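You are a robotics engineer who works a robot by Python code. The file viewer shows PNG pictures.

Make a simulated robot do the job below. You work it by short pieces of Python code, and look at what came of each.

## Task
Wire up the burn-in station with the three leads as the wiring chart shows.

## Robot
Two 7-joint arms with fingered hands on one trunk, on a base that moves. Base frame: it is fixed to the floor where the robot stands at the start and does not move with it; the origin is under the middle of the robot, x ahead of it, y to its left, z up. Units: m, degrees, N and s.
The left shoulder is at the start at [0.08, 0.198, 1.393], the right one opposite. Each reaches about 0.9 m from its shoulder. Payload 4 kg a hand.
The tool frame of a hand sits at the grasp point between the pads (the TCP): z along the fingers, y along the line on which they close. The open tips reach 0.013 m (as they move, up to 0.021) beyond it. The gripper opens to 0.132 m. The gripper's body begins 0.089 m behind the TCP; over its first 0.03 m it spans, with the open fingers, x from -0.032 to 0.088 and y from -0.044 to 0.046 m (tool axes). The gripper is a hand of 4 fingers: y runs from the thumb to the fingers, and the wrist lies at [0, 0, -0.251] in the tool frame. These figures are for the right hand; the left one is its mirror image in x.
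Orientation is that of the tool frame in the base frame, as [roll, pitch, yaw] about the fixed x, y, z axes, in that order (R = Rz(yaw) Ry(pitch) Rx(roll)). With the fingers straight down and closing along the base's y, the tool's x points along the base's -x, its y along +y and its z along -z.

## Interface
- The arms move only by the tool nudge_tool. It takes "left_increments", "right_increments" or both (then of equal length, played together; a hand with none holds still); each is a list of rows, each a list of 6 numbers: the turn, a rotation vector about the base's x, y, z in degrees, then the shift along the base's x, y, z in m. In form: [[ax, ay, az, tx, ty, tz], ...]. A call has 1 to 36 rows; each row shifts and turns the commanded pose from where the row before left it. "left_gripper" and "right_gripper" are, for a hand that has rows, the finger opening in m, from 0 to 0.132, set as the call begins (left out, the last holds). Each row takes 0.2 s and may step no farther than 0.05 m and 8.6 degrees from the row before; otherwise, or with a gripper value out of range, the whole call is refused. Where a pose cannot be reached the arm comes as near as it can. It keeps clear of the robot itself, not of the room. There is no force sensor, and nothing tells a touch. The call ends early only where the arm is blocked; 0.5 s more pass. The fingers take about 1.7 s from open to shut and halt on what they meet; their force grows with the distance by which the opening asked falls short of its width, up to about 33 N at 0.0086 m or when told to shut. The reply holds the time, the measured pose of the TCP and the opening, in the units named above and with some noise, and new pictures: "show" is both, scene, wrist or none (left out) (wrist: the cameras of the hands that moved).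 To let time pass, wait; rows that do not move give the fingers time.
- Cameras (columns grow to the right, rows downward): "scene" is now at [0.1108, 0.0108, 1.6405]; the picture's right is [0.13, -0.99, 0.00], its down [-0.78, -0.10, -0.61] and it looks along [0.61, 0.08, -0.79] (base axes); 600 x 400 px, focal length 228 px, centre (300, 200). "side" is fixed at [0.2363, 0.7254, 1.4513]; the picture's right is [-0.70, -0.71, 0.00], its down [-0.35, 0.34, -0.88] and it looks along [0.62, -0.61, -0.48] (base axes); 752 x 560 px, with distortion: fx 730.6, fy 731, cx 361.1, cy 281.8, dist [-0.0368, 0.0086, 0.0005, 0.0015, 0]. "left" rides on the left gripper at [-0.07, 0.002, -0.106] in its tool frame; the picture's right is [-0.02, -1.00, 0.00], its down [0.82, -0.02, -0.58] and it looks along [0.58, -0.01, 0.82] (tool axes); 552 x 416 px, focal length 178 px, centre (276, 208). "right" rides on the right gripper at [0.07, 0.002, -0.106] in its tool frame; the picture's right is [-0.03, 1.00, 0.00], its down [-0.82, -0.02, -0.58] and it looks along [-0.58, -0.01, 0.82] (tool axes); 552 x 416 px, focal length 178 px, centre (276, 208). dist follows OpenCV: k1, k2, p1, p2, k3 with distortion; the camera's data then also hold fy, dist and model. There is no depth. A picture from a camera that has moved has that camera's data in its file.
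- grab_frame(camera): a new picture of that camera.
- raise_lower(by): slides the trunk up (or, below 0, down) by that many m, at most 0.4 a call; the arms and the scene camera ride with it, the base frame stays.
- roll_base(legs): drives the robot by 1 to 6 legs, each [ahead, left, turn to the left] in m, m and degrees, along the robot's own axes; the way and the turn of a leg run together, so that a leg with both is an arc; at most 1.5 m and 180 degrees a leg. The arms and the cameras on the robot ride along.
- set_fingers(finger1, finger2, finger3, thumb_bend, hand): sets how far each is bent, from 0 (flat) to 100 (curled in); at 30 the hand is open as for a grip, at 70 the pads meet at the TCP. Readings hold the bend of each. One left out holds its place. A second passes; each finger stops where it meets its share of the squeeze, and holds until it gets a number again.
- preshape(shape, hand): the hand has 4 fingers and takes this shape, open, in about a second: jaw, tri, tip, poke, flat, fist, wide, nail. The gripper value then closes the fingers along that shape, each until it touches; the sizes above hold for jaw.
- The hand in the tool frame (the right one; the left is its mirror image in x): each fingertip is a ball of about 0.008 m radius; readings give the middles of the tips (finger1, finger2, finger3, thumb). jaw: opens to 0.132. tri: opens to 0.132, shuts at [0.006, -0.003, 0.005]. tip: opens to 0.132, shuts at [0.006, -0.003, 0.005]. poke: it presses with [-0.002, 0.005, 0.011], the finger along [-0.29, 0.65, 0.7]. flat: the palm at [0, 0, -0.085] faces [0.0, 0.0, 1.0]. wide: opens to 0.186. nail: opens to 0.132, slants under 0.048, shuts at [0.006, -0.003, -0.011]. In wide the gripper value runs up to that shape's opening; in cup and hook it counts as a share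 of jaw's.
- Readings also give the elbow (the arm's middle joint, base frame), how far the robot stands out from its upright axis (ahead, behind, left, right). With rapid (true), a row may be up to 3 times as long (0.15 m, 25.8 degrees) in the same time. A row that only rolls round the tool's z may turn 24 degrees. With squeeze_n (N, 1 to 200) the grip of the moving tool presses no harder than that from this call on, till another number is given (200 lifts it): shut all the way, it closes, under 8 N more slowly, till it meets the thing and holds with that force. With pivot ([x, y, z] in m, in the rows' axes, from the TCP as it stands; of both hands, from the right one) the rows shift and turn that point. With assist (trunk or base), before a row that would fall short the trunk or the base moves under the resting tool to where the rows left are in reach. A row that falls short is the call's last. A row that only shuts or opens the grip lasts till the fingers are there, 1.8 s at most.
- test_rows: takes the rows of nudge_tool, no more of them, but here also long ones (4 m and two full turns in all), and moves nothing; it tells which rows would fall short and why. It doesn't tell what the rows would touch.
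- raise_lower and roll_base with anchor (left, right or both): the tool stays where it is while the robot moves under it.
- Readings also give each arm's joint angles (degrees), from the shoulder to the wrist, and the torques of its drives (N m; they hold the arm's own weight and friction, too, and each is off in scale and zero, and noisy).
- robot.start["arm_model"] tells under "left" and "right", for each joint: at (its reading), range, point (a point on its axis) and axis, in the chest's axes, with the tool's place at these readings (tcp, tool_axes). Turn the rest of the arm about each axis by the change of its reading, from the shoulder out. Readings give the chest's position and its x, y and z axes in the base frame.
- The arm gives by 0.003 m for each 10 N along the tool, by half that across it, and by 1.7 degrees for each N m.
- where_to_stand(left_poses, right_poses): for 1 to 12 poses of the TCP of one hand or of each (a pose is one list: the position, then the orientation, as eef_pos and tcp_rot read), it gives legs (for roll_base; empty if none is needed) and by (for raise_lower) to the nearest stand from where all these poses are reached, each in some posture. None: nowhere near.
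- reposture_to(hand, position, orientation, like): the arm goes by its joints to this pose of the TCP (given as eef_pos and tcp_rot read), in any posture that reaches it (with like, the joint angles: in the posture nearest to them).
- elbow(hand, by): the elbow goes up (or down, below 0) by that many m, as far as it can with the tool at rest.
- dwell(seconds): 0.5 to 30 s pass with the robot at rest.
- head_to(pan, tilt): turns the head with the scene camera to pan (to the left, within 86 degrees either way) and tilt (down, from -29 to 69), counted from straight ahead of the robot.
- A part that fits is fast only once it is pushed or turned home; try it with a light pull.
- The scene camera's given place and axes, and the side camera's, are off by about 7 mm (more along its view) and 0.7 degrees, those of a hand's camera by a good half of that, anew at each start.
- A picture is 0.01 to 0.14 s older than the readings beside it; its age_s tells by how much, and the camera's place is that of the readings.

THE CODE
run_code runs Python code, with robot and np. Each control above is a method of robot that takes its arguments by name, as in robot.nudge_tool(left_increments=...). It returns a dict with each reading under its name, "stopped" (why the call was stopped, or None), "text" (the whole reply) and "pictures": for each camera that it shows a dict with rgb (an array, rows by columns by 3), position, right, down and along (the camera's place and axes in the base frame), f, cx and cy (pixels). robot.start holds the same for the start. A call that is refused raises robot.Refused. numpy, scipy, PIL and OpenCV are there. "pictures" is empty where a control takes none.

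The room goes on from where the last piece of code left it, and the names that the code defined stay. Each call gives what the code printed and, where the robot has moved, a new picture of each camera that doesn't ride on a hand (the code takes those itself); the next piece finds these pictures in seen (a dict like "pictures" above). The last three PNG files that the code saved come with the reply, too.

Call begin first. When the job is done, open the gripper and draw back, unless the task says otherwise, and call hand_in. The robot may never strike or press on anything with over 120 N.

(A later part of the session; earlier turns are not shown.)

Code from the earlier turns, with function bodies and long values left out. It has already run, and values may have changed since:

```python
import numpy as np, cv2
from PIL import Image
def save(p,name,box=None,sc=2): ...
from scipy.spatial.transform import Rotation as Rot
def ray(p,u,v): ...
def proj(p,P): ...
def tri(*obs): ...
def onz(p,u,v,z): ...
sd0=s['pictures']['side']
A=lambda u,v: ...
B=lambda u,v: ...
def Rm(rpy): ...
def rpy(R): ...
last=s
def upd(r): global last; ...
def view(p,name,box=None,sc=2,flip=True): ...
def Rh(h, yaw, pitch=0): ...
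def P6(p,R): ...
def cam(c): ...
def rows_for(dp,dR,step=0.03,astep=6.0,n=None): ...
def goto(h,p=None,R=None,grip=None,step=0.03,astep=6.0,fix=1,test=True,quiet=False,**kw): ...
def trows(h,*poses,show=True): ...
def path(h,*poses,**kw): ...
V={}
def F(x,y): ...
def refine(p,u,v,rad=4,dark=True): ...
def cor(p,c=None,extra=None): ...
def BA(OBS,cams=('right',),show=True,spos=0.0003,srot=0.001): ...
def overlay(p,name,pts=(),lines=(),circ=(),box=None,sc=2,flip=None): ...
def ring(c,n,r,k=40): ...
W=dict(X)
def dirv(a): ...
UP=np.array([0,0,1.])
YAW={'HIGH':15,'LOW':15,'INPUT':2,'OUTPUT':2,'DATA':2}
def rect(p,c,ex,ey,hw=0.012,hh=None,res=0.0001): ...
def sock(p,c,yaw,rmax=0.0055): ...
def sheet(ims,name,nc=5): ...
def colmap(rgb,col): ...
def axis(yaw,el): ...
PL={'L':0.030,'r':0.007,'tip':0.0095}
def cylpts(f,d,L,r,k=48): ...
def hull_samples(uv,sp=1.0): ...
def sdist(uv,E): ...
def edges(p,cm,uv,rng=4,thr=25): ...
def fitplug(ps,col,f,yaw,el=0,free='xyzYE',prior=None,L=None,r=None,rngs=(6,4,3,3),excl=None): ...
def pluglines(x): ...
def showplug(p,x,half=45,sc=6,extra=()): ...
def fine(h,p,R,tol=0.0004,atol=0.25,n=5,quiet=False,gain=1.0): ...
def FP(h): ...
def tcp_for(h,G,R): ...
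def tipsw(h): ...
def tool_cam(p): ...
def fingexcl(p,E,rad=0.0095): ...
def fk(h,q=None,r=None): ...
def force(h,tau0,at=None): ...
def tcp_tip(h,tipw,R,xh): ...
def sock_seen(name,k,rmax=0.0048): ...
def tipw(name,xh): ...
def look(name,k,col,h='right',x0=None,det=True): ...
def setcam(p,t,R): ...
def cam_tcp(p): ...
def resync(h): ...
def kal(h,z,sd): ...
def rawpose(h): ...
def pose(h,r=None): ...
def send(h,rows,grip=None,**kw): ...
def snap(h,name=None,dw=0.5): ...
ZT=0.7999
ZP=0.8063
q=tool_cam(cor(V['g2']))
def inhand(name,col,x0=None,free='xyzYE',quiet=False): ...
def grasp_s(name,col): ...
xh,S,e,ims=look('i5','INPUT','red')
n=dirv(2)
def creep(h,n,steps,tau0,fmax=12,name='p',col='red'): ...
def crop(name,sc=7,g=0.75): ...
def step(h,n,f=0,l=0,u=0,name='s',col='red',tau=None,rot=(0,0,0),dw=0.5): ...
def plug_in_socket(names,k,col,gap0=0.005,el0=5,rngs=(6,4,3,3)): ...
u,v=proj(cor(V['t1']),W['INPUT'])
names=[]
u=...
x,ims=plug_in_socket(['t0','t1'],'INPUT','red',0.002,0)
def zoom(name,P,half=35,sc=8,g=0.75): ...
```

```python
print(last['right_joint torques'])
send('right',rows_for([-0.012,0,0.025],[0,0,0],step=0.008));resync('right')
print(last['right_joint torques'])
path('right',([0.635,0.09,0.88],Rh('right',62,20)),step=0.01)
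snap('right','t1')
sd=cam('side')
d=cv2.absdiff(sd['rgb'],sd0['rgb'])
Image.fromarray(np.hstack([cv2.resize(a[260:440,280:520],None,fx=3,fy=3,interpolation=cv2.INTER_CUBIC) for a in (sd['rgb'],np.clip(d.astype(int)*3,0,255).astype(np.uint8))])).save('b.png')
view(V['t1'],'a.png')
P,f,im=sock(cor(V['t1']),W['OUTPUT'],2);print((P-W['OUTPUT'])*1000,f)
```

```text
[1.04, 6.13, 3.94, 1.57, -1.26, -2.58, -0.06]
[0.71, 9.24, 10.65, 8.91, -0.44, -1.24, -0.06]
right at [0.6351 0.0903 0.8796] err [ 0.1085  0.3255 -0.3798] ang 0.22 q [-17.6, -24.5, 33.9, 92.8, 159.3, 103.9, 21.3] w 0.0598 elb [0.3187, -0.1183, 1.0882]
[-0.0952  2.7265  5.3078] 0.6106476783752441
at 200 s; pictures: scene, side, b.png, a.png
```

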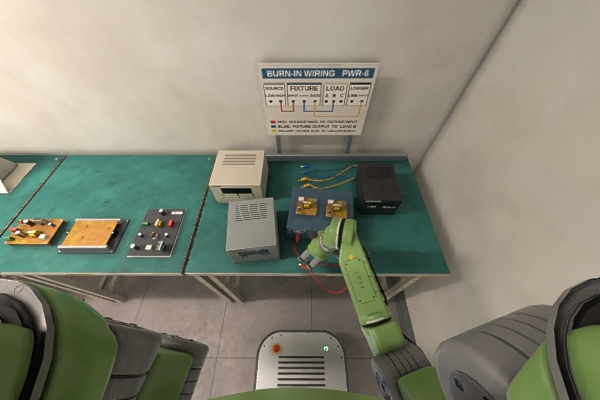

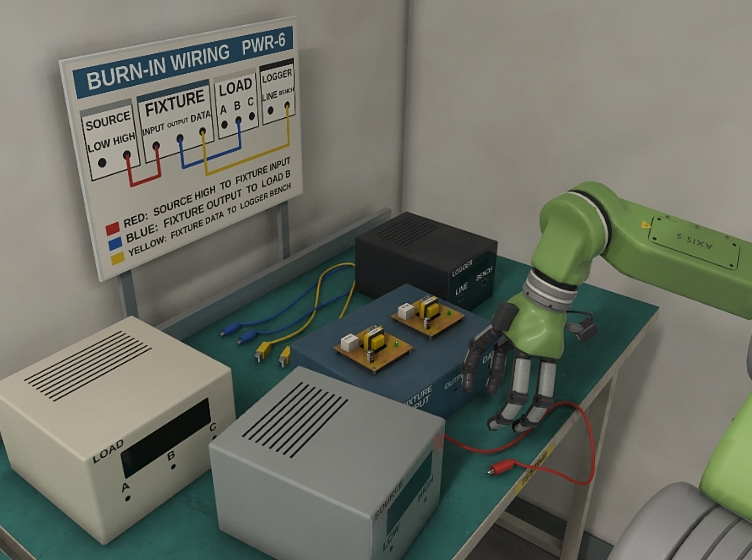

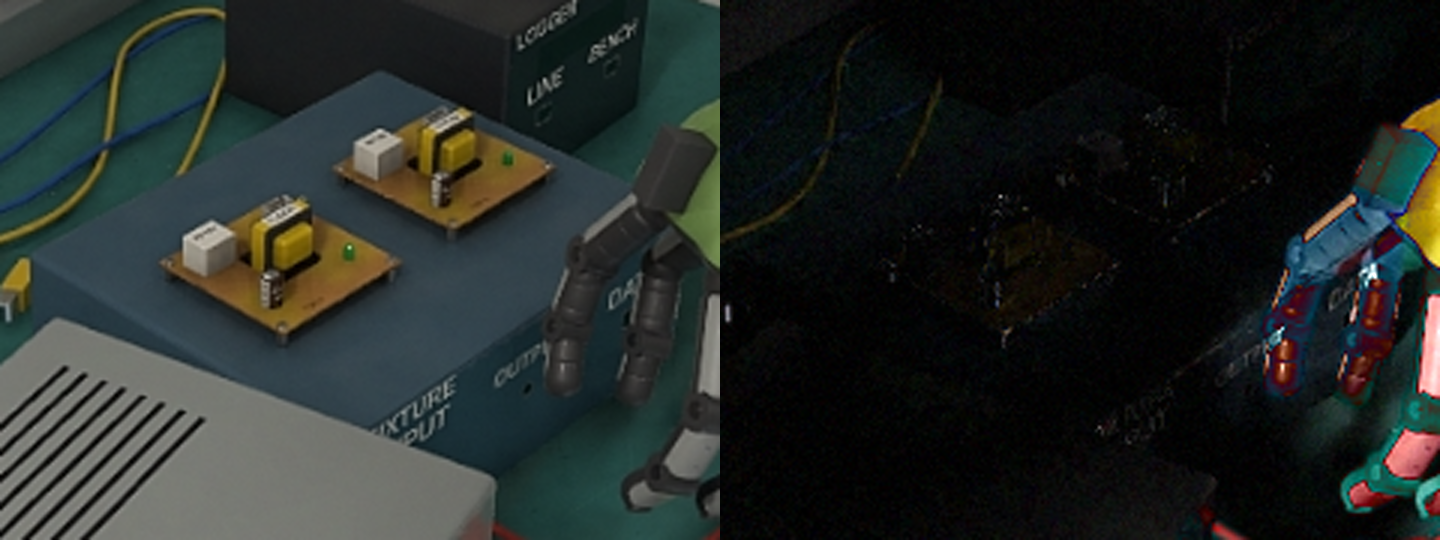

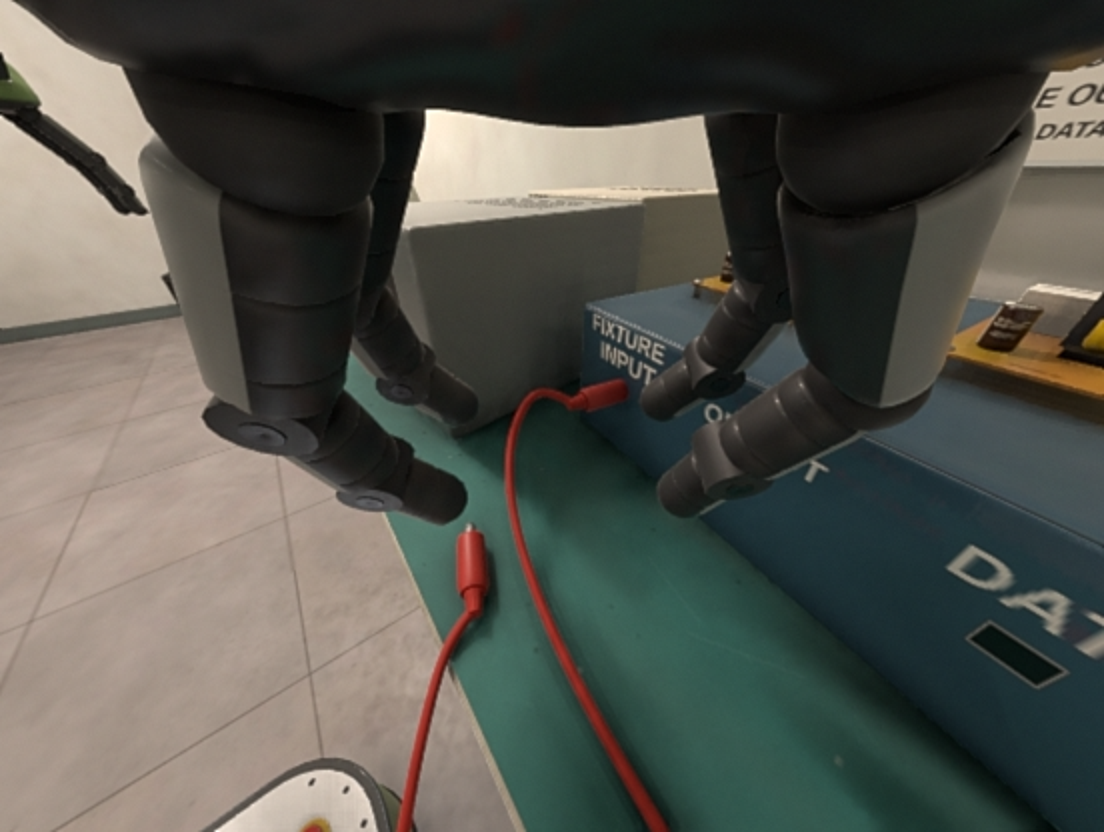

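```python
def tool_raw(p):
    t,R=p['tcp'];q=dict(p);q['position']=R.T@(p['position']-t)
    for k in['right','down','along']: q[k]=R.T@p[k]
    return q
qt=tool_raw(cor(V['t1']))
def onx(p,u,v,x): 
    o,d=ray(p,u,v);return o+d*(x-o[0])/d[0]
for w,a,b in [(0.014,(340,440),(447,505)),(0.05,(275,433),(385,503)),(0.07,(245,425),(355,497)),(0.12,(205,420),(290,495))]:
    print(w,onx(qt,*F(*a),0.030),onx(qt,*F(*b),0.027))
```

```text
0.014 [ 0.03    0.0398 -0.048 ] [ 0.027   0.0311 -0.0102]
0.05 [ 0.03    0.0492 -0.0505] [ 0.027   0.0465 -0.0125]
0.07 [ 0.03    0.0524 -0.053 ] [ 0.027   0.0523 -0.0167]
0.12 [ 0.03    0.0575 -0.0546] [ 0.027   0.067  -0.0187]
at 200 s; pictures: none, as the robot has not moved
```

```python
BOXES={}
def addbox(name,fc,yaw,w,d,h,z0=None): BOXES[name]=(np.array([fc[0],fc[1],0])+dirv(yaw)*d/2+UP*((ZT if z0 is None else z0)+h/2),yaw,np.array([d,w,h])/2)
addbox('fixture',(0.7107,0.0685),2,0.255,0.203,0.087)
addbox('boards',np.array([0.7107,0.0685,0])+dirv(2)*0.055,2,0.2,0.095,0.128)
addbox('source',(0.5966,0.290),14.6,0.18,0.202,0.132)
addbox('load',(0.858,0.425),8.5,0.222,0.21,0.127)
addbox('logger',(0.862,-0.168),4.5,0.162,0.215,0.115)
addbox('chart',(1.170,0.133),7.6,0.45,0.03,0.33,0.95)
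addbox('rail',(1.150,0.133),7.6,1.2,0.05,0.04)
addbox('bench',(0.575,0.133),7.6,3,0.62,0.04,ZT-0.04)
def handsph(h,yts):
    S=[]
    for x,sg,yt in zip([0.018,-0.018,-0.018,0.018],[1,1,-1,-1],yts):
        yt=abs(yt);k=np.interp(yt,[0.008,0.015,0.033,0.043,0.074],[0.037,0.04,0.049,0.0524,0.059]);dd=np.interp(yt,[0.008,0.015,0.033,0.043,0.074],[0.025,0.031,0.0465,0.052,0.071])
        ch=np.array([[0.034,-0.095,0.014],[k,-0.05,0.013],[dd,-0.013,0.0105],[yt,0.005,0.008]])
        for a,b in zip(ch[:-1],ch[1:]):
            for t in np.linspace(0,1,5)[1:]:
                c=a+(b-a)*t;S.append([x,sg*c[0],c[1],c[2]])
    for x in(-0.02,0,0.02):
        for y in(-0.031,-0.01,0.01,0.031):
            for z in(-0.104,-0.125): S.append([x,y,z,0.016])
    for y in(-0.008,0.008):
        S+=[[0.074,y,-0.112,0.014],[0.085,y,-0.125,0.014],[0.055,y,-0.135,0.012],[-0.042,y,-0.115,0.012],[-0.042,y,-0.14,0.012]]
    S+=[[0,0,-0.16,0.04],[0,0,-0.2,0.045],[0,0,-0.251,0.065]]
    S=np.array(S)
    if h=='left': S[:,0]*=-1
    return S
def boxd(P,b):
    c,yaw,e=b;Q=np.abs((P-c)@np.stack([dirv(yaw),dirv(yaw+90),UP],1))-e
    return np.linalg.norm(np.clip(Q,0,None),axis=1)+np.minimum(Q.max(1),0)
def clear(h,p,R,grip=None,skip=()):
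    cur=np.abs(np.array(last[h+'_fingertips'])[:,1]);S=handsph(h,cur if grip is None else [grip/2+0.008]*4)
    P=np.array(p)+S[:,:3]@R.T
    return {k:float((boxd(P,b)-S[:,3]).min()) for k,b in BOXES.items() if k not in skip}
def pathclear(h,poses,grip=None,skip=()):
    p0,R0=pose(h);worst=(9,None,None)
    for i,(p,R) in enumerate(poses):
        rv=Rot.from_matrix(R@R0.T).as_rotvec()
        for t in np.linspace(0,1,15)[1:]:
            c=clear(h,p0+(np.array(p)-p0)*t,Rot.from_rotvec(rv*t).as_matrix()@R0,grip,skip);k=min(c,key=c.get)
            if c[k]<worst[0]: worst=(round(c[k],4),k,round(i+t,2))
        p0,R0=np.array(p),R
    return worst
def path(h,*poses,margin=0.003,skip=(),**kw):
    w=pathclear(h,poses,kw.get('grip'),skip)
    if w[0]<margin: raise RuntimeError(f'too near {w}')
    if not trows(h,*poses,show=False):
        trows(h,*poses); raise RuntimeError('not in reach')
    for p,R in poses:
        r=goto(h,p,R,fix=0,quiet=True,**kw)
        if r['stopped']: raise RuntimeError('stopped')
        if np.linalg.norm(rawpose(h)[0]-np.array(p))>0.005: raise RuntimeError(f'off by {rawpose(h)[0]-np.array(p)}')
    print(h,'at',pose(h)[0],'q',last[h+'_joint angles'],'clear',w)
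    return r
print(clear('right',[0.662,0.105,0.865],Rh('right',65,20),0.06))
print(clear('right',[0.655,0.10,0.865],Rh('right',62,20),0.06))
path('right',([0.64,0.09,0.915],Rh('right',92,0)),([0.709,0.125,0.905],Rh('right',92,0)),step=0.02)
snap('right','t2',1.0)
q=cor(V['t2']);S=W['INPUT'];l=dirv(92)
u,v=[int(a) for a in proj(q,S)]
im=overlay(q,None,box=(u-35,v-35,u+35,v+35),sc=10,lines=[[S-l*0.03,S+l*0.03]])
sheet([im,zoom('t2',S,35,10,0.6)],'a.png',2)
```

```text
{'fixture': -0.012646016430045, 'boards': 0.04235398356995509, 'source': 0.05537729332119463, 'load': 0.26177893264511326, 'logger': 0.20116189769292506, 'chart': 0.4526262647580656, 'rail': 0.43085425883028805, 'bench': 0.04624517431620836}
{'fixture': -0.004819118873005171, 'boards': 0.050180881126994904, 'source': 0.05830266581606331, 'load': 0.2718039591058892, 'logger': 0.2045572457277667, 'chart': 0.46145024783718264, 'rail': 0.4393185171101136, 'bench': 0.04624517431620836}
Traceback (most recent call last):
  File "code44", line 58, in <module>
    path('right',([0.64,0.09,0.915],Rh('right',92,0)),([0.709,0.125,0.905],Rh('right',92,0)),step=0.02)
    ~~~~^^^^^^^^^^^^^^^^^^^^^^^^^^^^^^^^^^^^^^^^^^^^^^^^^^^^^^^^^^^^^^^^^^^^^^^^^^^^^^^^^^^^^^^^^^^^^^^
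  File "code44", line 47, in path
    if w[0]<margin: raise RuntimeError(f'too near {w}')
                    ^^^^^^^^^^^^^^^^^^^^^^^^^^^^^^^^^^^
RuntimeError: too near (-0.0061, 'boards', np.float64(2.0))
at 200 s; pictures: none, as the robot has not moved
```

```python
path('right',([0.64,0.09,0.92],Rh('right',92,0)),([0.706,0.125,0.915],Rh('right',92,0)),step=0.02,grip=0.04)
snap('right','t2',1.0)
q=cor(V['t2']);S=W['INPUT'];l=dirv(92)
u,v=[int(a) for a in proj(q,S)]
im=overlay(q,None,box=(u-35,v-35,u+35,v+35),sc=10,lines=[[S-l*0.03,S+l*0.03]])
sheet([im,zoom('t2',S,35,10,0.6)],'a.png',2)
```

```text
right at [0.7062 0.1256 0.9154] q [-24.4, 1.3, 41.7, 60.2, 132.9, 130.0, -17.2] clear (0.005, 'boards', np.float64(2.0))
at 204 s; pictures: scene, side, a.png
```

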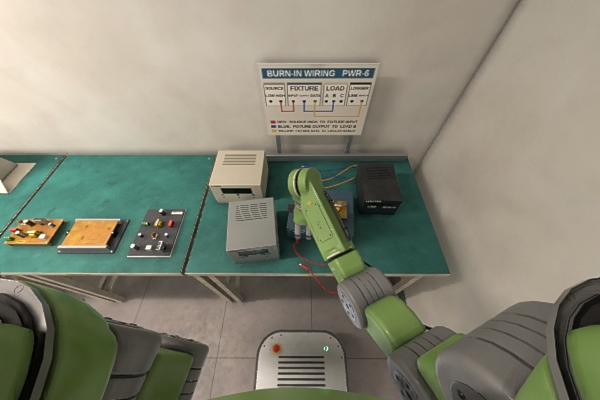

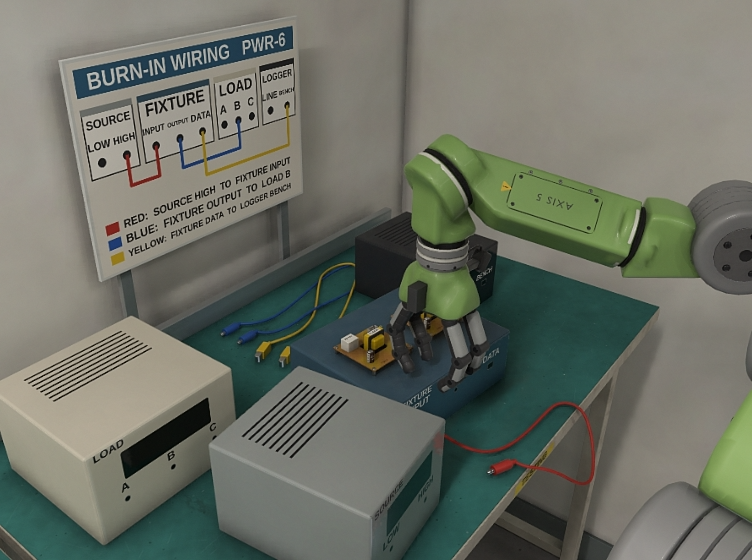

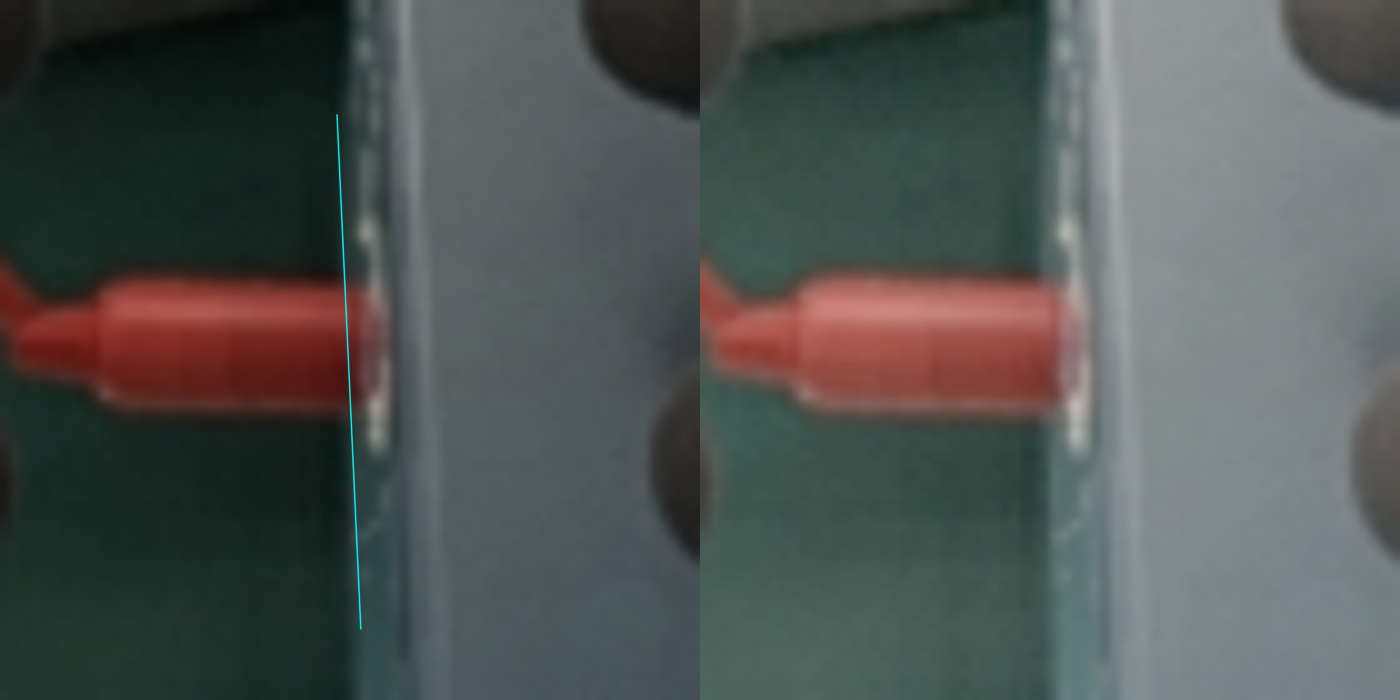

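```python
YAW.update(INPUT=1.3,OUTPUT=1.3,DATA=1.3);W['INPUT'][0]+=0.001;W['OUTPUT'][0]+=0.0007
f0=onz(cor(V['t1']),*F(470,537),ZP);f1=onz(cor(V['t1']),*F(473,592),ZP);yw=np.degrees(np.arctan2(*(f0-f1)[1::-1]));print(f0,yw)
path('right',([0.62,0.09,0.915],Rh('right',yw,0)),(f0-dirv(yw)*0.036+UP*0.06,Rh('right',yw,0)),step=0.02)
snap('right','g1');q=cor(V['g1'])
x,E,m=fitplug([q],'red',f0,yw,0,'xyY');print(x,m)
R=Rh('right',x[3]);G=x[:3]-dirv(x[3])*0.019;T=tcp_for('right',G,R)
def foot(h,T,R,ys):
    sx=1 if h=='right' else -1
    out=[]
    for xx,yy in zip([0.018,-0.018,-0.018,0.018],ys):
        c=T+R@[sx*xx,yy,0.005];c[2]=ZT+0.004;out.append(ring(c,UP,0.007))
    return out
overlay(q,'a.png',lines=foot('right',T,R,[0.036,0.02,-0.02,-0.024])+pluglines(x),box=(180,90,360,250),sc=6);
```

```text
[0.6041 0.1248 0.8063] 74.36112184358214
right at [0.5953 0.0904 0.8654] q [-28.8, -19.6, 38.8, 82.0, 135.7, 126.2, 7.7] clear (0.0116, 'boards', np.float64(0.07))
[ 0.6023  0.1229  0.8063 74.311   0.      0.0263  0.0064] 0.25056530738743277
at 207 s; pictures: scene, side, a.png
```

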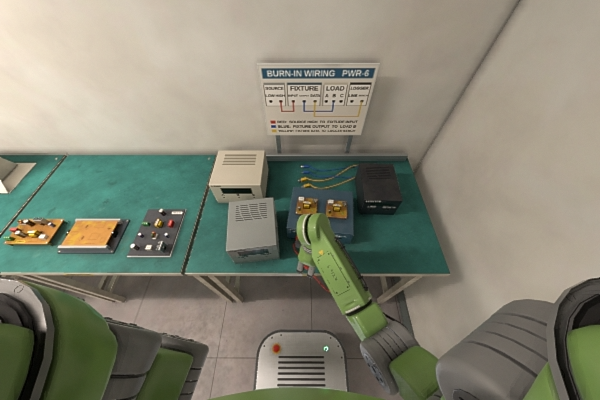

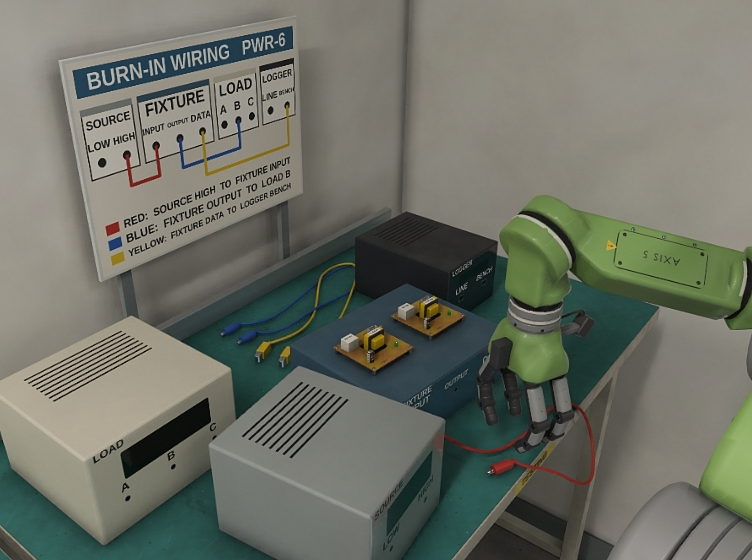

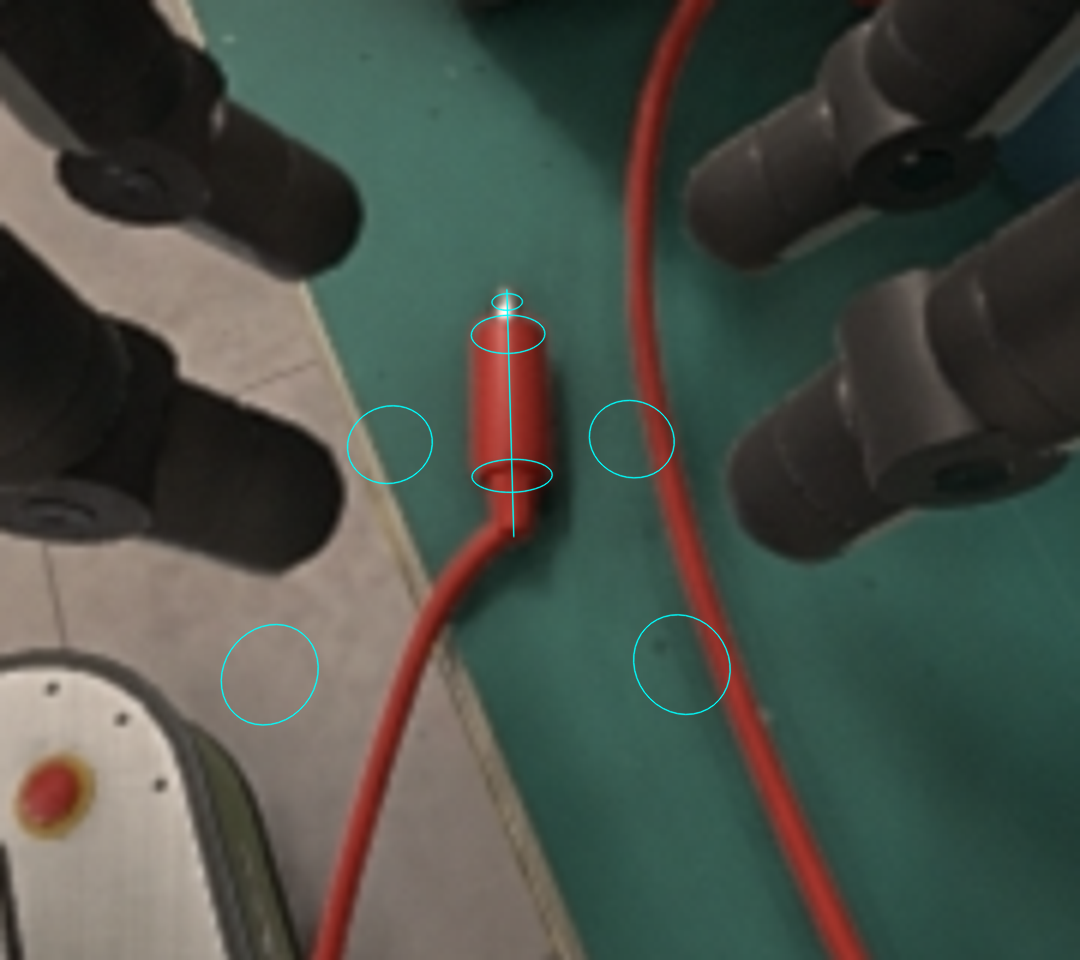

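```python
def bend(y): return float(np.interp(abs(y),[0.008,0.015,0.02,0.0245,0.036,0.074],[70,66,63.2,60,53.3,30]))
def fingers(h,ys):
    r=upd(robot.set_fingers(finger1=bend(ys[0]),finger2=bend(ys[1]),finger3=bend(ys[2]),thumb_bend=bend(ys[3]),hand=h));return np.array(r[h+'_fingertips'])[:,1]
print(fingers('right',[0.036,0.019,0.0175,0.013]))
T[2]=0.8135
path('right',(T+[0,0,0.016],R),step=0.01)
snap('right','g1');q=cor(V['g1'])
x,E,m=fitplug([q],'red',x[:3],x[3],0,'xyY',excl=None,rngs=(3,3));print(x,m)
overlay(q,'a.png',lines=foot('right',T,R,np.array(last['right_fingertips'])[:,1])+pluglines(x),box=(180,90,360,250),sc=6);
save(cam('side'),'b.png',(420,380,600,520),5)
```

```text
[ 0.0361  0.02   -0.018  -0.0126]
right at [0.5928 0.0862 0.8302] q [-28.5, -18.1, 33.5, 80.6, 140.4, 118.1, 12.0] clear (0.0166, 'bench', np.float64(1.0))
[ 0.6035  0.1225  0.8063 74.4406  0.      0.0263  0.0064] 0.28329408941081624
at 210 s; pictures: scene, side, a.png, b.png
```

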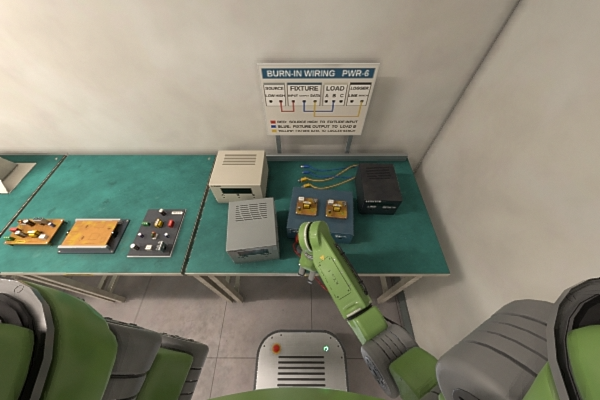

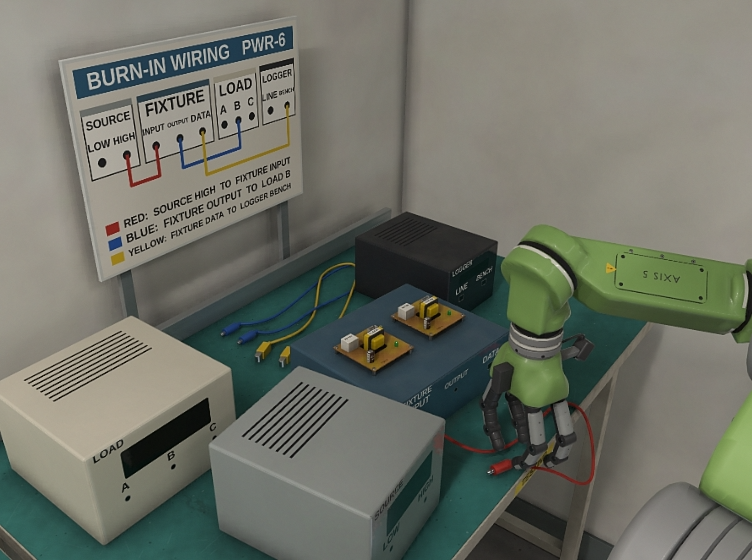

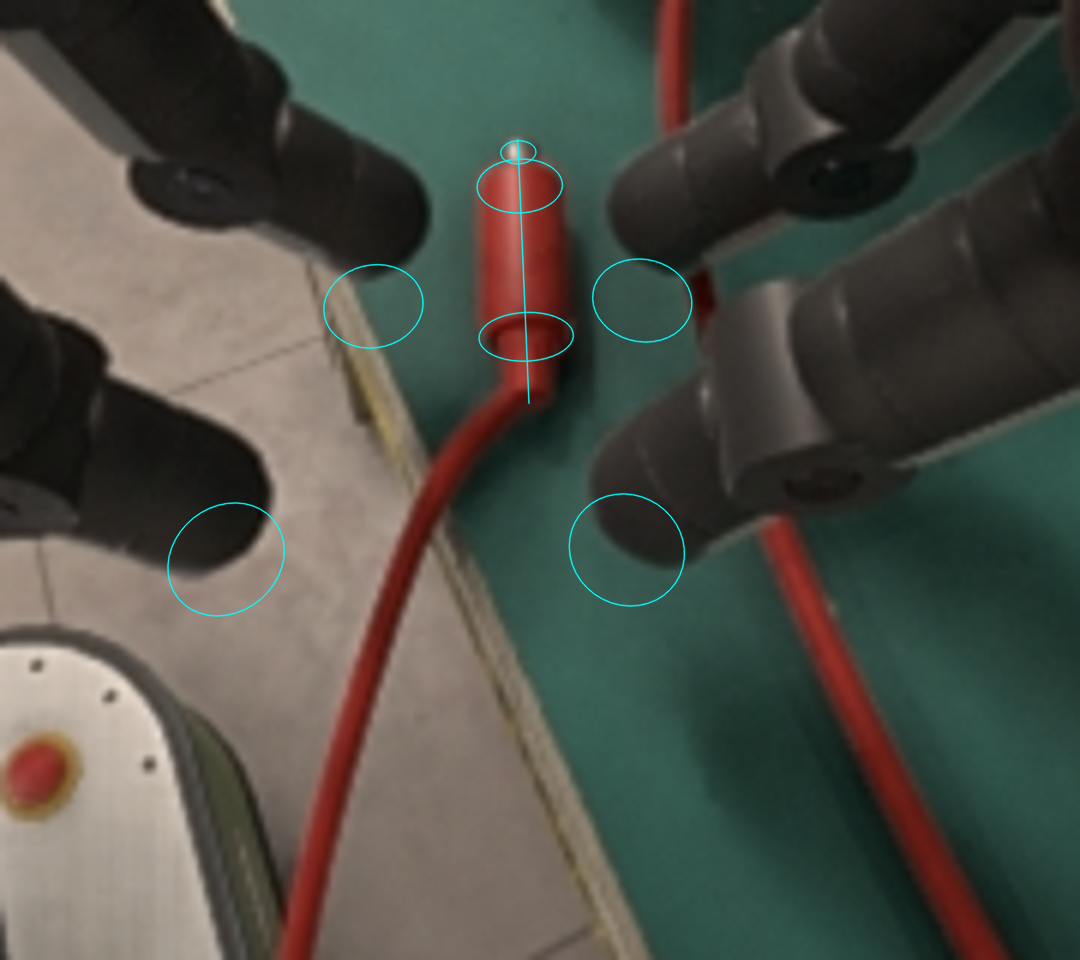

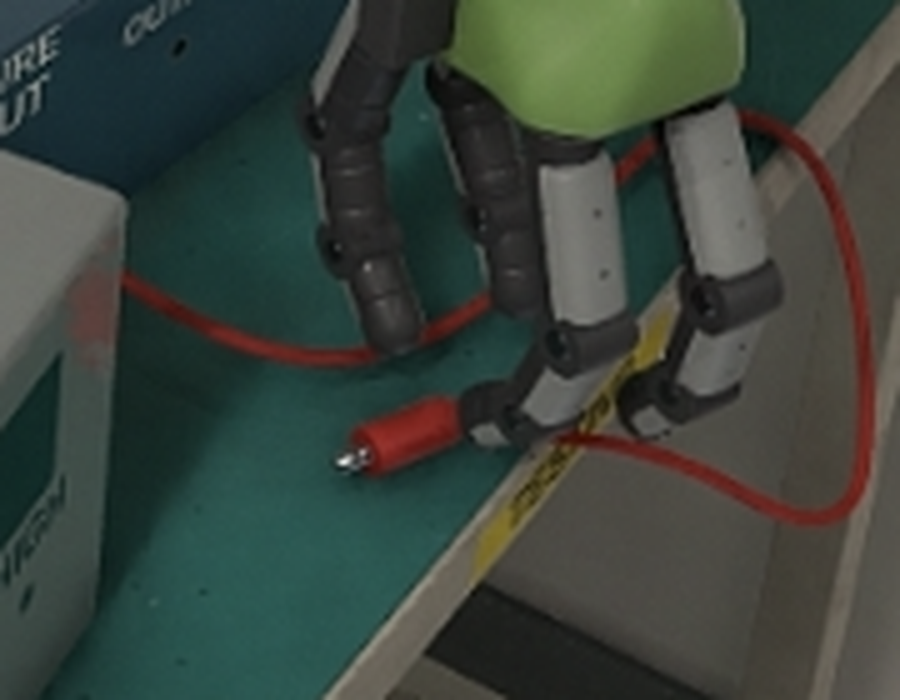

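```python
R=Rh('right',x[3]);G=x[:3]-dirv(x[3])*0.019;T=tcp_for('right',G,R);n=dirv(x[3])
goto('right',[T[0],T[1],0.818],R,step=0.005,fix=0);snap('right');tau0=np.array(last['right_joint torques'])
for i in range(8):
    Fl=step('right',n,0,0,-1.3,'g2',col=None)
    if Fl[2]>2.5: break
```

```text
right at [0.5938 0.0868 0.8177] err [ 0.1884 -0.0556 -0.3493] ang 0.39 q [-29.0, -17.1, 31.5, 79.4, 141.8, 114.7, 14.0] w 0.0335 elb [0.3419, -0.0975, 1.0821]
g2 tcp [0.5933 0.0862 0.8163] F [-0.4  0.1  0.5] [-17.6  20.    4.8 -18.5 -18.    5.3]
g2 tcp [0.5926 0.0865 0.8148] F [-0.3 -0.2  0.6] [-17.6  20.    4.8 -18.5 -18.    5.3]
g2 tcp [0.5923 0.0867 0.8137] F [0.5 0.1 1.3] [-18.2  19.3   4.9 -18.5 -18.    5.3]
g2 tcp [0.5924 0.087  0.8127] F [0.  0.1 5.4] [-18.1  19.6   5.  -18.5 -18.    5.3]
at 215 s; pictures: scene, side
```

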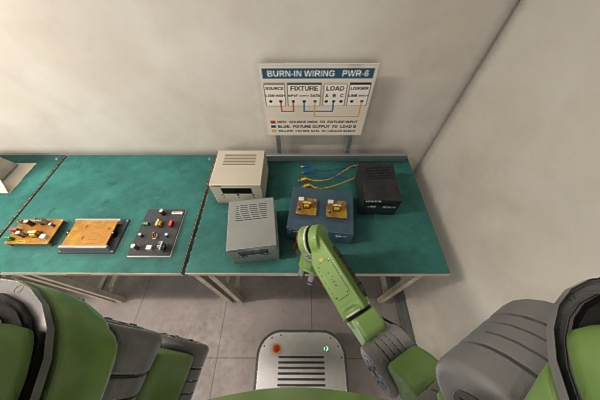

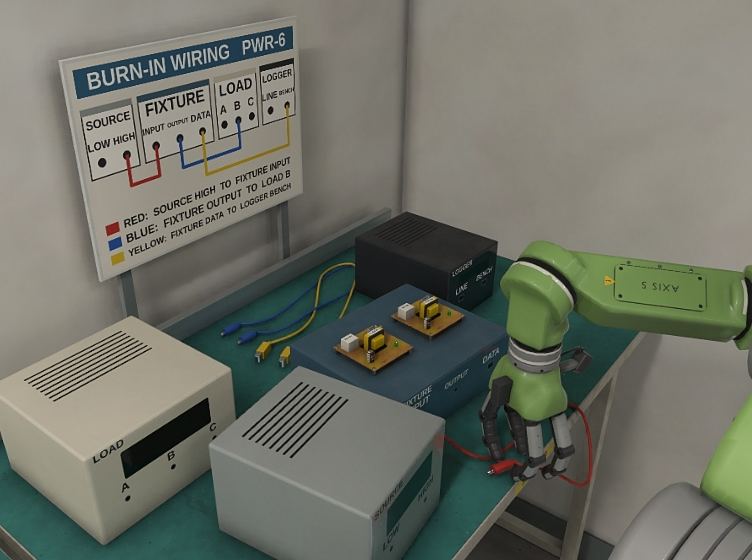

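```python
PL.update(L=0.0257,r=0.0062)
s_pre=grasp_s('g2','red')
upd(robot.set_fingers(finger2=70,finger3=70,hand='right'))
snap('right','g3');print(force('right',tau0),last['right_fingertips'],pose('right')[0],last['right_eef_pos'])
SG=s_pre
send('right',[[0,0,0,0,0,0.005]]*6);snap('right','g4');print(last['right_fingertips'])
xh,im=inhand('g4','red')
sheet([crop('g2'),crop('g3'),crop('g4')],'a.png',3)
```

```text
at grasp [36.0725 -1.4988 -6.4482] -0.6396042146484124 0.16930997937453185
[-3.4032 -0.0863 10.9546] [[0.0184, 0.0361, 0.0052], [-0.0182, 0.0149, 0.0066], [-0.018, -0.0102, 0.0071], [0.0179, -0.0125, 0.0042]] [0.5924 0.087  0.8127] [0.5912, 0.0871, 0.8165]
[[0.0184, 0.0361, 0.0052], [-0.0178, 0.0128, 0.0123], [-0.0179, -0.0106, 0.0072], [0.0179, -0.0125, 0.0042]]
g4 pinch mm [ 18.    0.6 -10.1] yaw,el [-3.8 -0.2] res 0.18 47 tip [ 45.6  -1.2 -10.2]
at 219 s; pictures: scene, side, a.png
```

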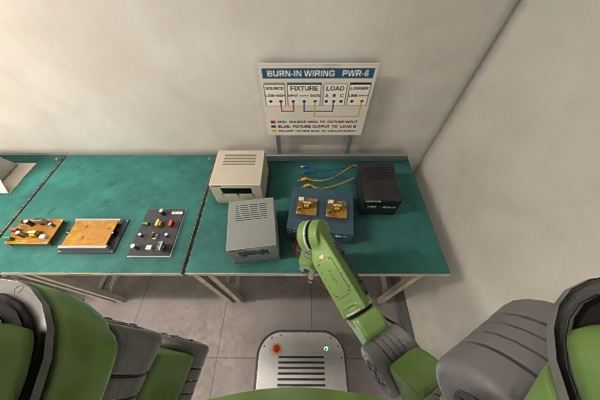

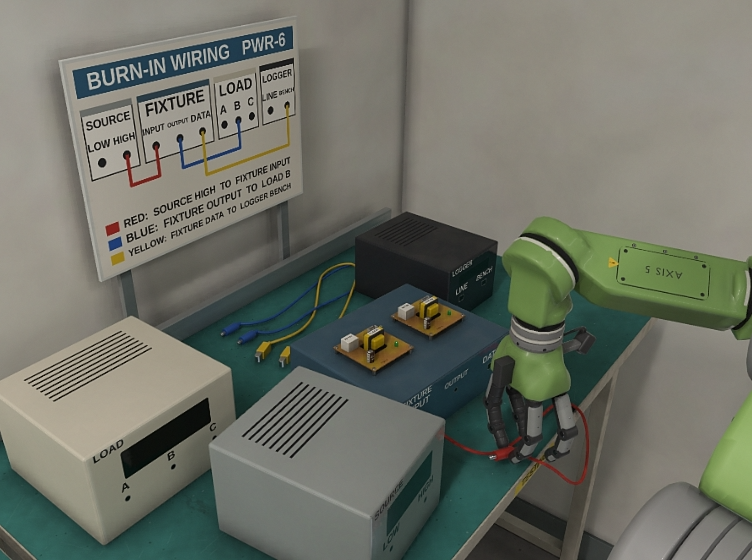

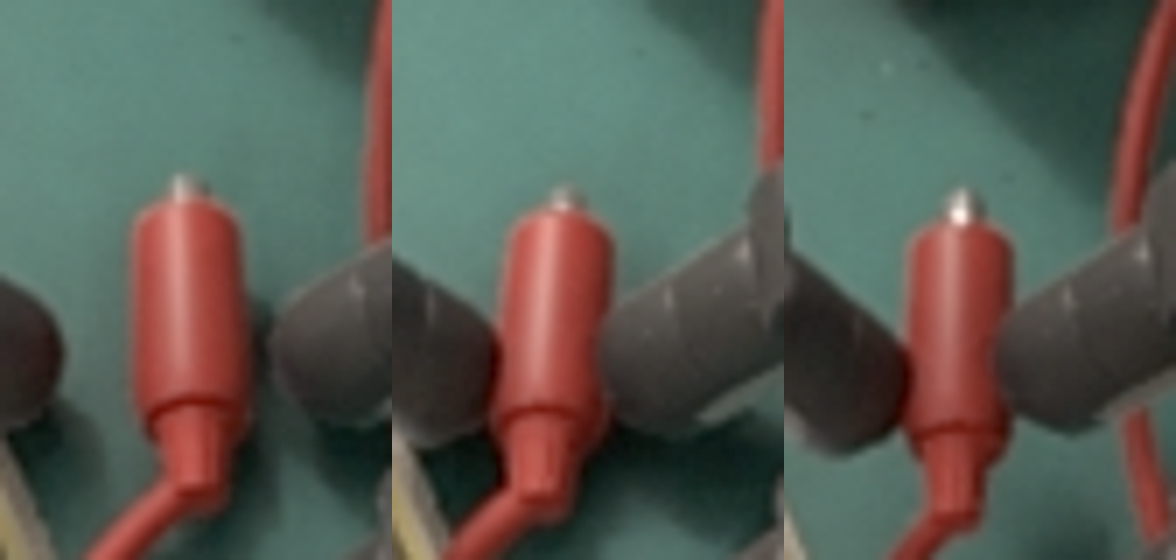

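```python
YAW['HIGH']=14.6
R=Rh('right',17,1);n=dirv(14.6)
T=tcp_tip('right',W['HIGH']-n*0.016,R,xh);print(T)
path('right',([0.575,0.10,0.862],Rh('right',70)),([0.54,0.17,0.862],Rh('right',45)),(T-n*0.01,R),(T,R),step=0.012,astep=4)
xh,S,e,ims=look('i1','HIGH','red')
sheet(ims,'b.png',2);view(V['i1'],'a.png')
```

```text
[0.5471 0.2348 0.8542]
right at [0.5472 0.2347 0.8541] q [-49.8, 0.0, 23.9, 75.4, 137.6, 121.8, 88.4] clear (0.0301, 'source', np.float64(4.0))
i1 pinch mm [ 18.    0.6 -10.6] yaw,el [-2.1  3.5] res 0.14 46 tip [45.5 -0.4 -8.9]
 socket seen [0.6065 0.251  0.8448] vs map mm [-0.1309  0.0174  0.    ] q 0.02
 tip->socket fwd,left,up mm [15.8723 -0.3293 -0.7254] plug yaw,el 14.9 4.5 tips [-0.0178  0.0128  0.0123 -0.0179 -0.0106  0.0072]
at 225 s; pictures: scene, side, b.png, a.png
```

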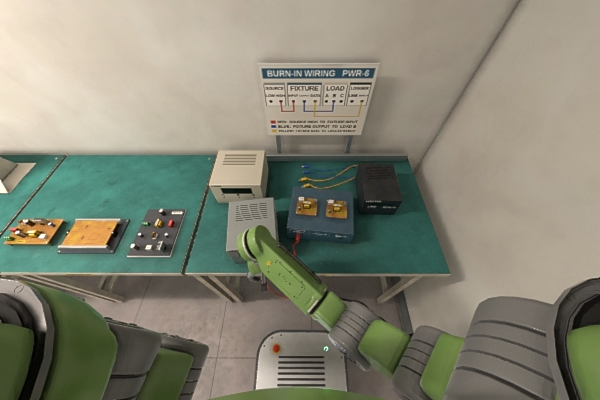

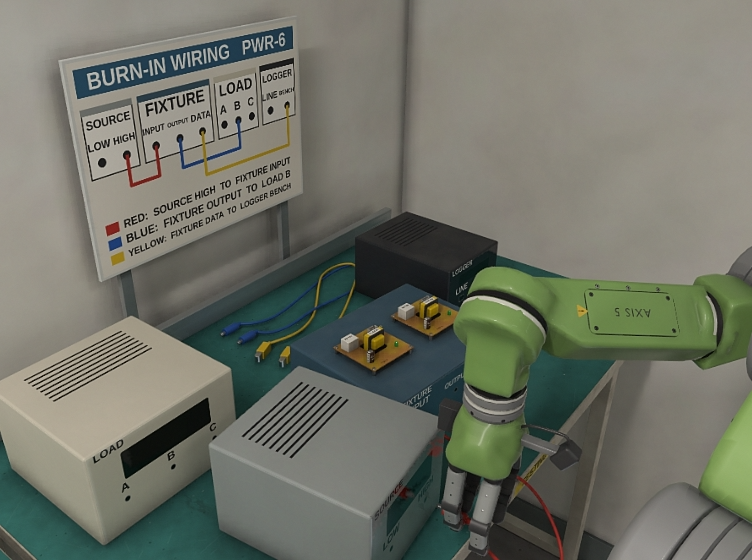

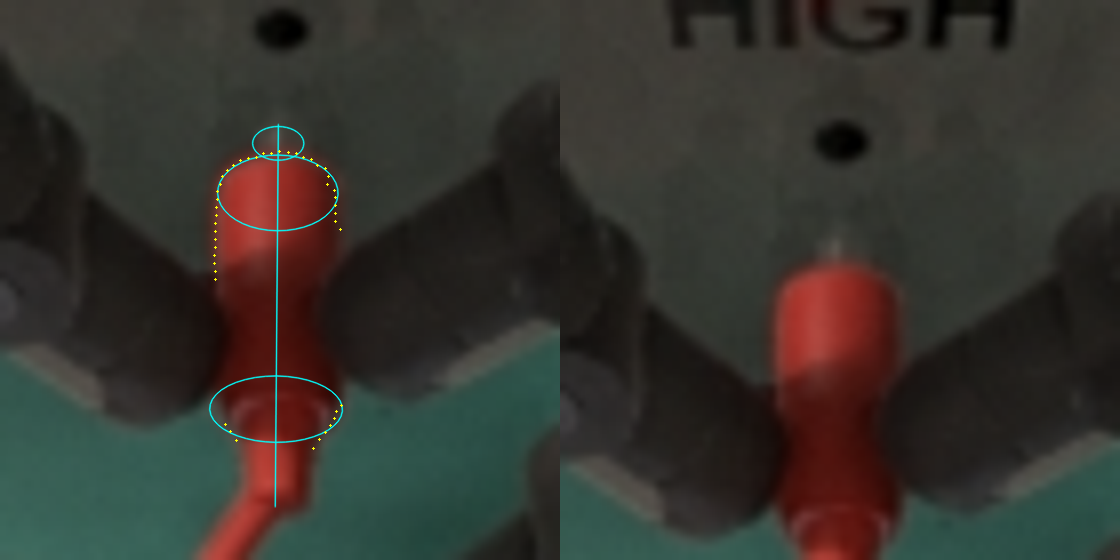

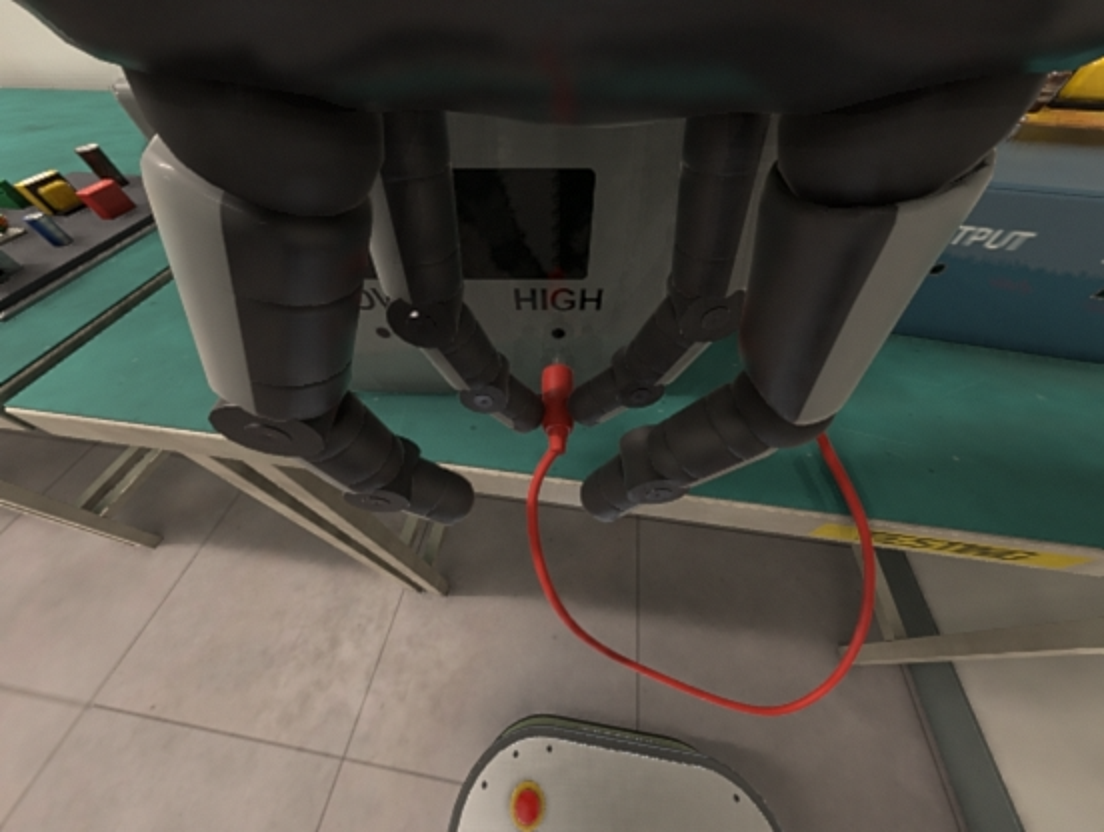

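```python
send('right',rows_for(n*0.011+dirv(104.6)*(-0.0003),[0,0,0],step=0.003))
xh,S2,e,ims=look('i2','HIGH','red',det=False);tau0=np.array(last['right_joint torques'])
names=['i2']
for i in range(5):
    Fl=step('right',n,2,0,0,f'p{i}');names.append(f'p{i}')
    if np.linalg.norm(Fl)>3: break
sheet([crop(a,5) for a in names],'a.png',6)
```

```text
i2 pinch mm [ 18.    0.6 -10.5] yaw,el [-2.3  3.2] res 0.15 46 tip [45.5 -0.5 -8.9]
 tip->socket fwd,left,up mm [ 5.7122 -0.5538  0.4382] plug yaw,el 14.7 4.2 tips [-0.0178  0.0128  0.0123 -0.0179 -0.0106  0.0072]
p0 tcp [0.5593 0.2376 0.8527] F [-0.5 -0.4  0.4] [-17.8  12.8  12.3 -17.9 -10.6   7.2]
p0 pinch mm [ 18.    0.5 -10.4] yaw,el [-1.9  3.2] res 0.17 48 tip [45.5 -0.4 -8.9]
p1 tcp [0.5609 0.2388 0.8523] F [-0.5 -0.5  0.3] [-17.8  12.8  12.3 -17.9 -10.6   7.2]
p1 pinch mm [ 18.    0.5 -10.7] yaw,el [-1.9  4.2] res 0.17 48 tip [45.5 -0.4 -8.6]
p2 tcp [0.5627 0.2396 0.8527] F [-1.9 -0.6  0. ] [-17.   11.6  11.3 -17.9 -10.6   7.2]
p2 pinch mm [ 18.1   0.2 -12.4] yaw,el [-5.1 11.5] res 0.14 45 tip [45.  -2.2 -7. ]
p3 tcp [0.565  0.2399 0.8533] F [-0.5 -0.4  0.3] [-17.3   8.3   9.1 -18.5  -7.    5.1]
p3 pinch mm [18.   0.6 -9.1] yaw,el [0. 0.] res 0.0 0 tip [45.6  0.6 -9.1]
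p4 tcp [0.5671 0.2407 0.853 ] F [-0.6 -0.8  0.3] [-17.3   8.3   9.1 -18.5  -7.    5.1]
p4 pinch mm [18.   0.6 -9.1] yaw,el [0. 0.] res 0.0 0 tip [45.6  0.6 -9.1]
at 232 s; pictures: scene, side, a.png
```

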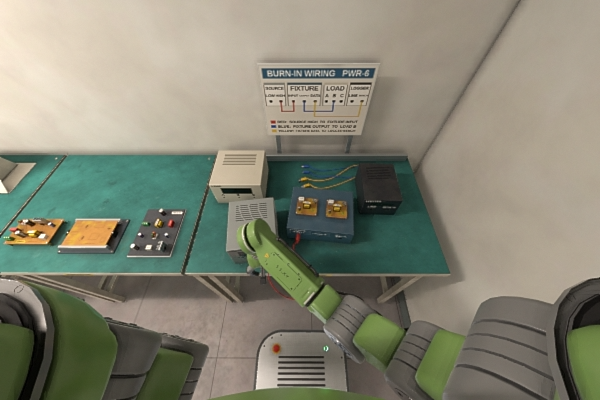

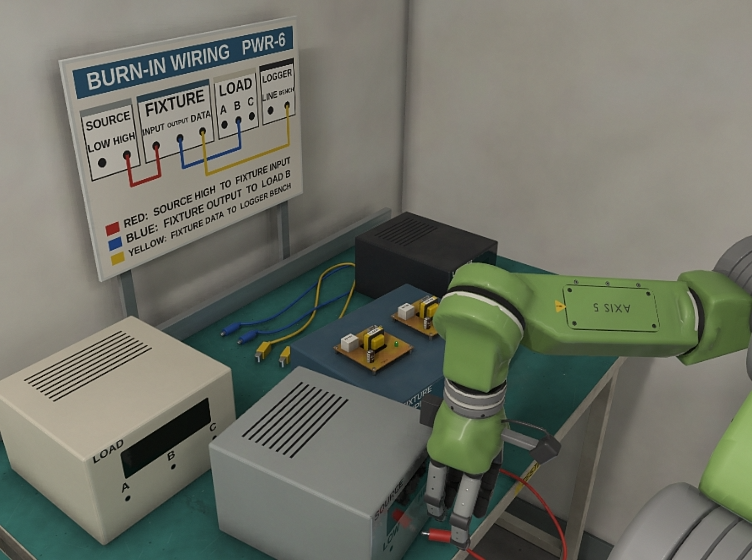

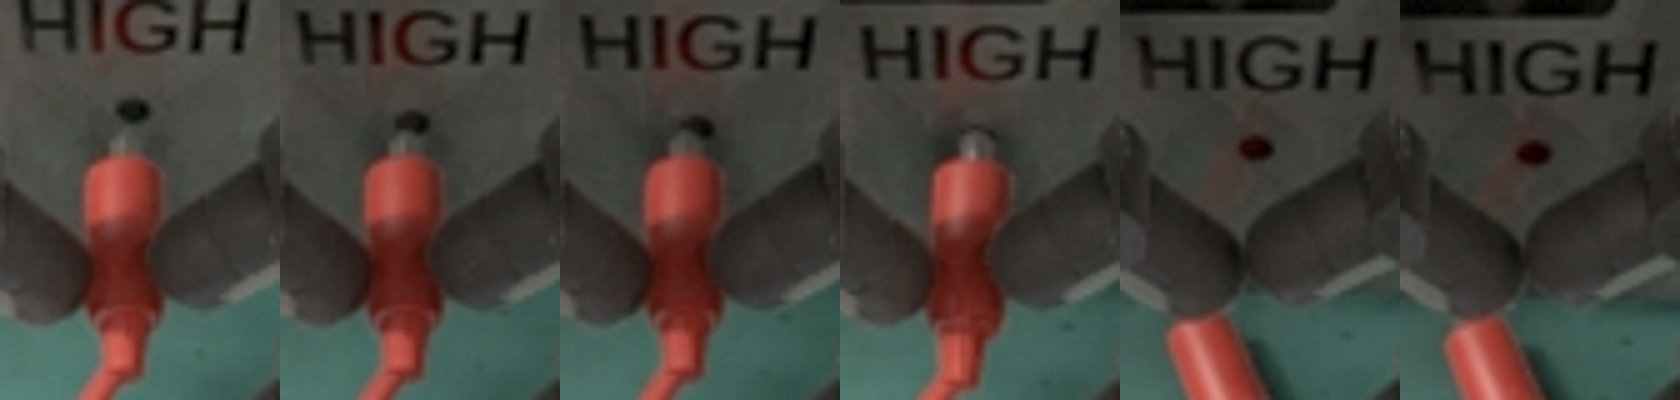

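```python
print(fingers('right',[0.036,0.025,0.025,0.025]))
send('right',rows_for(-n*0.012+UP*0.012,[0,0,0],step=0.008))
snap('right','g1');view(V['g1'],'a.png')
save(cam('side'),'b.png',(380,420,600,560),5)
```

```text
[ 0.0361  0.026  -0.0258 -0.0256]
at 235 s; pictures: scene, side, a.png, b.png
```

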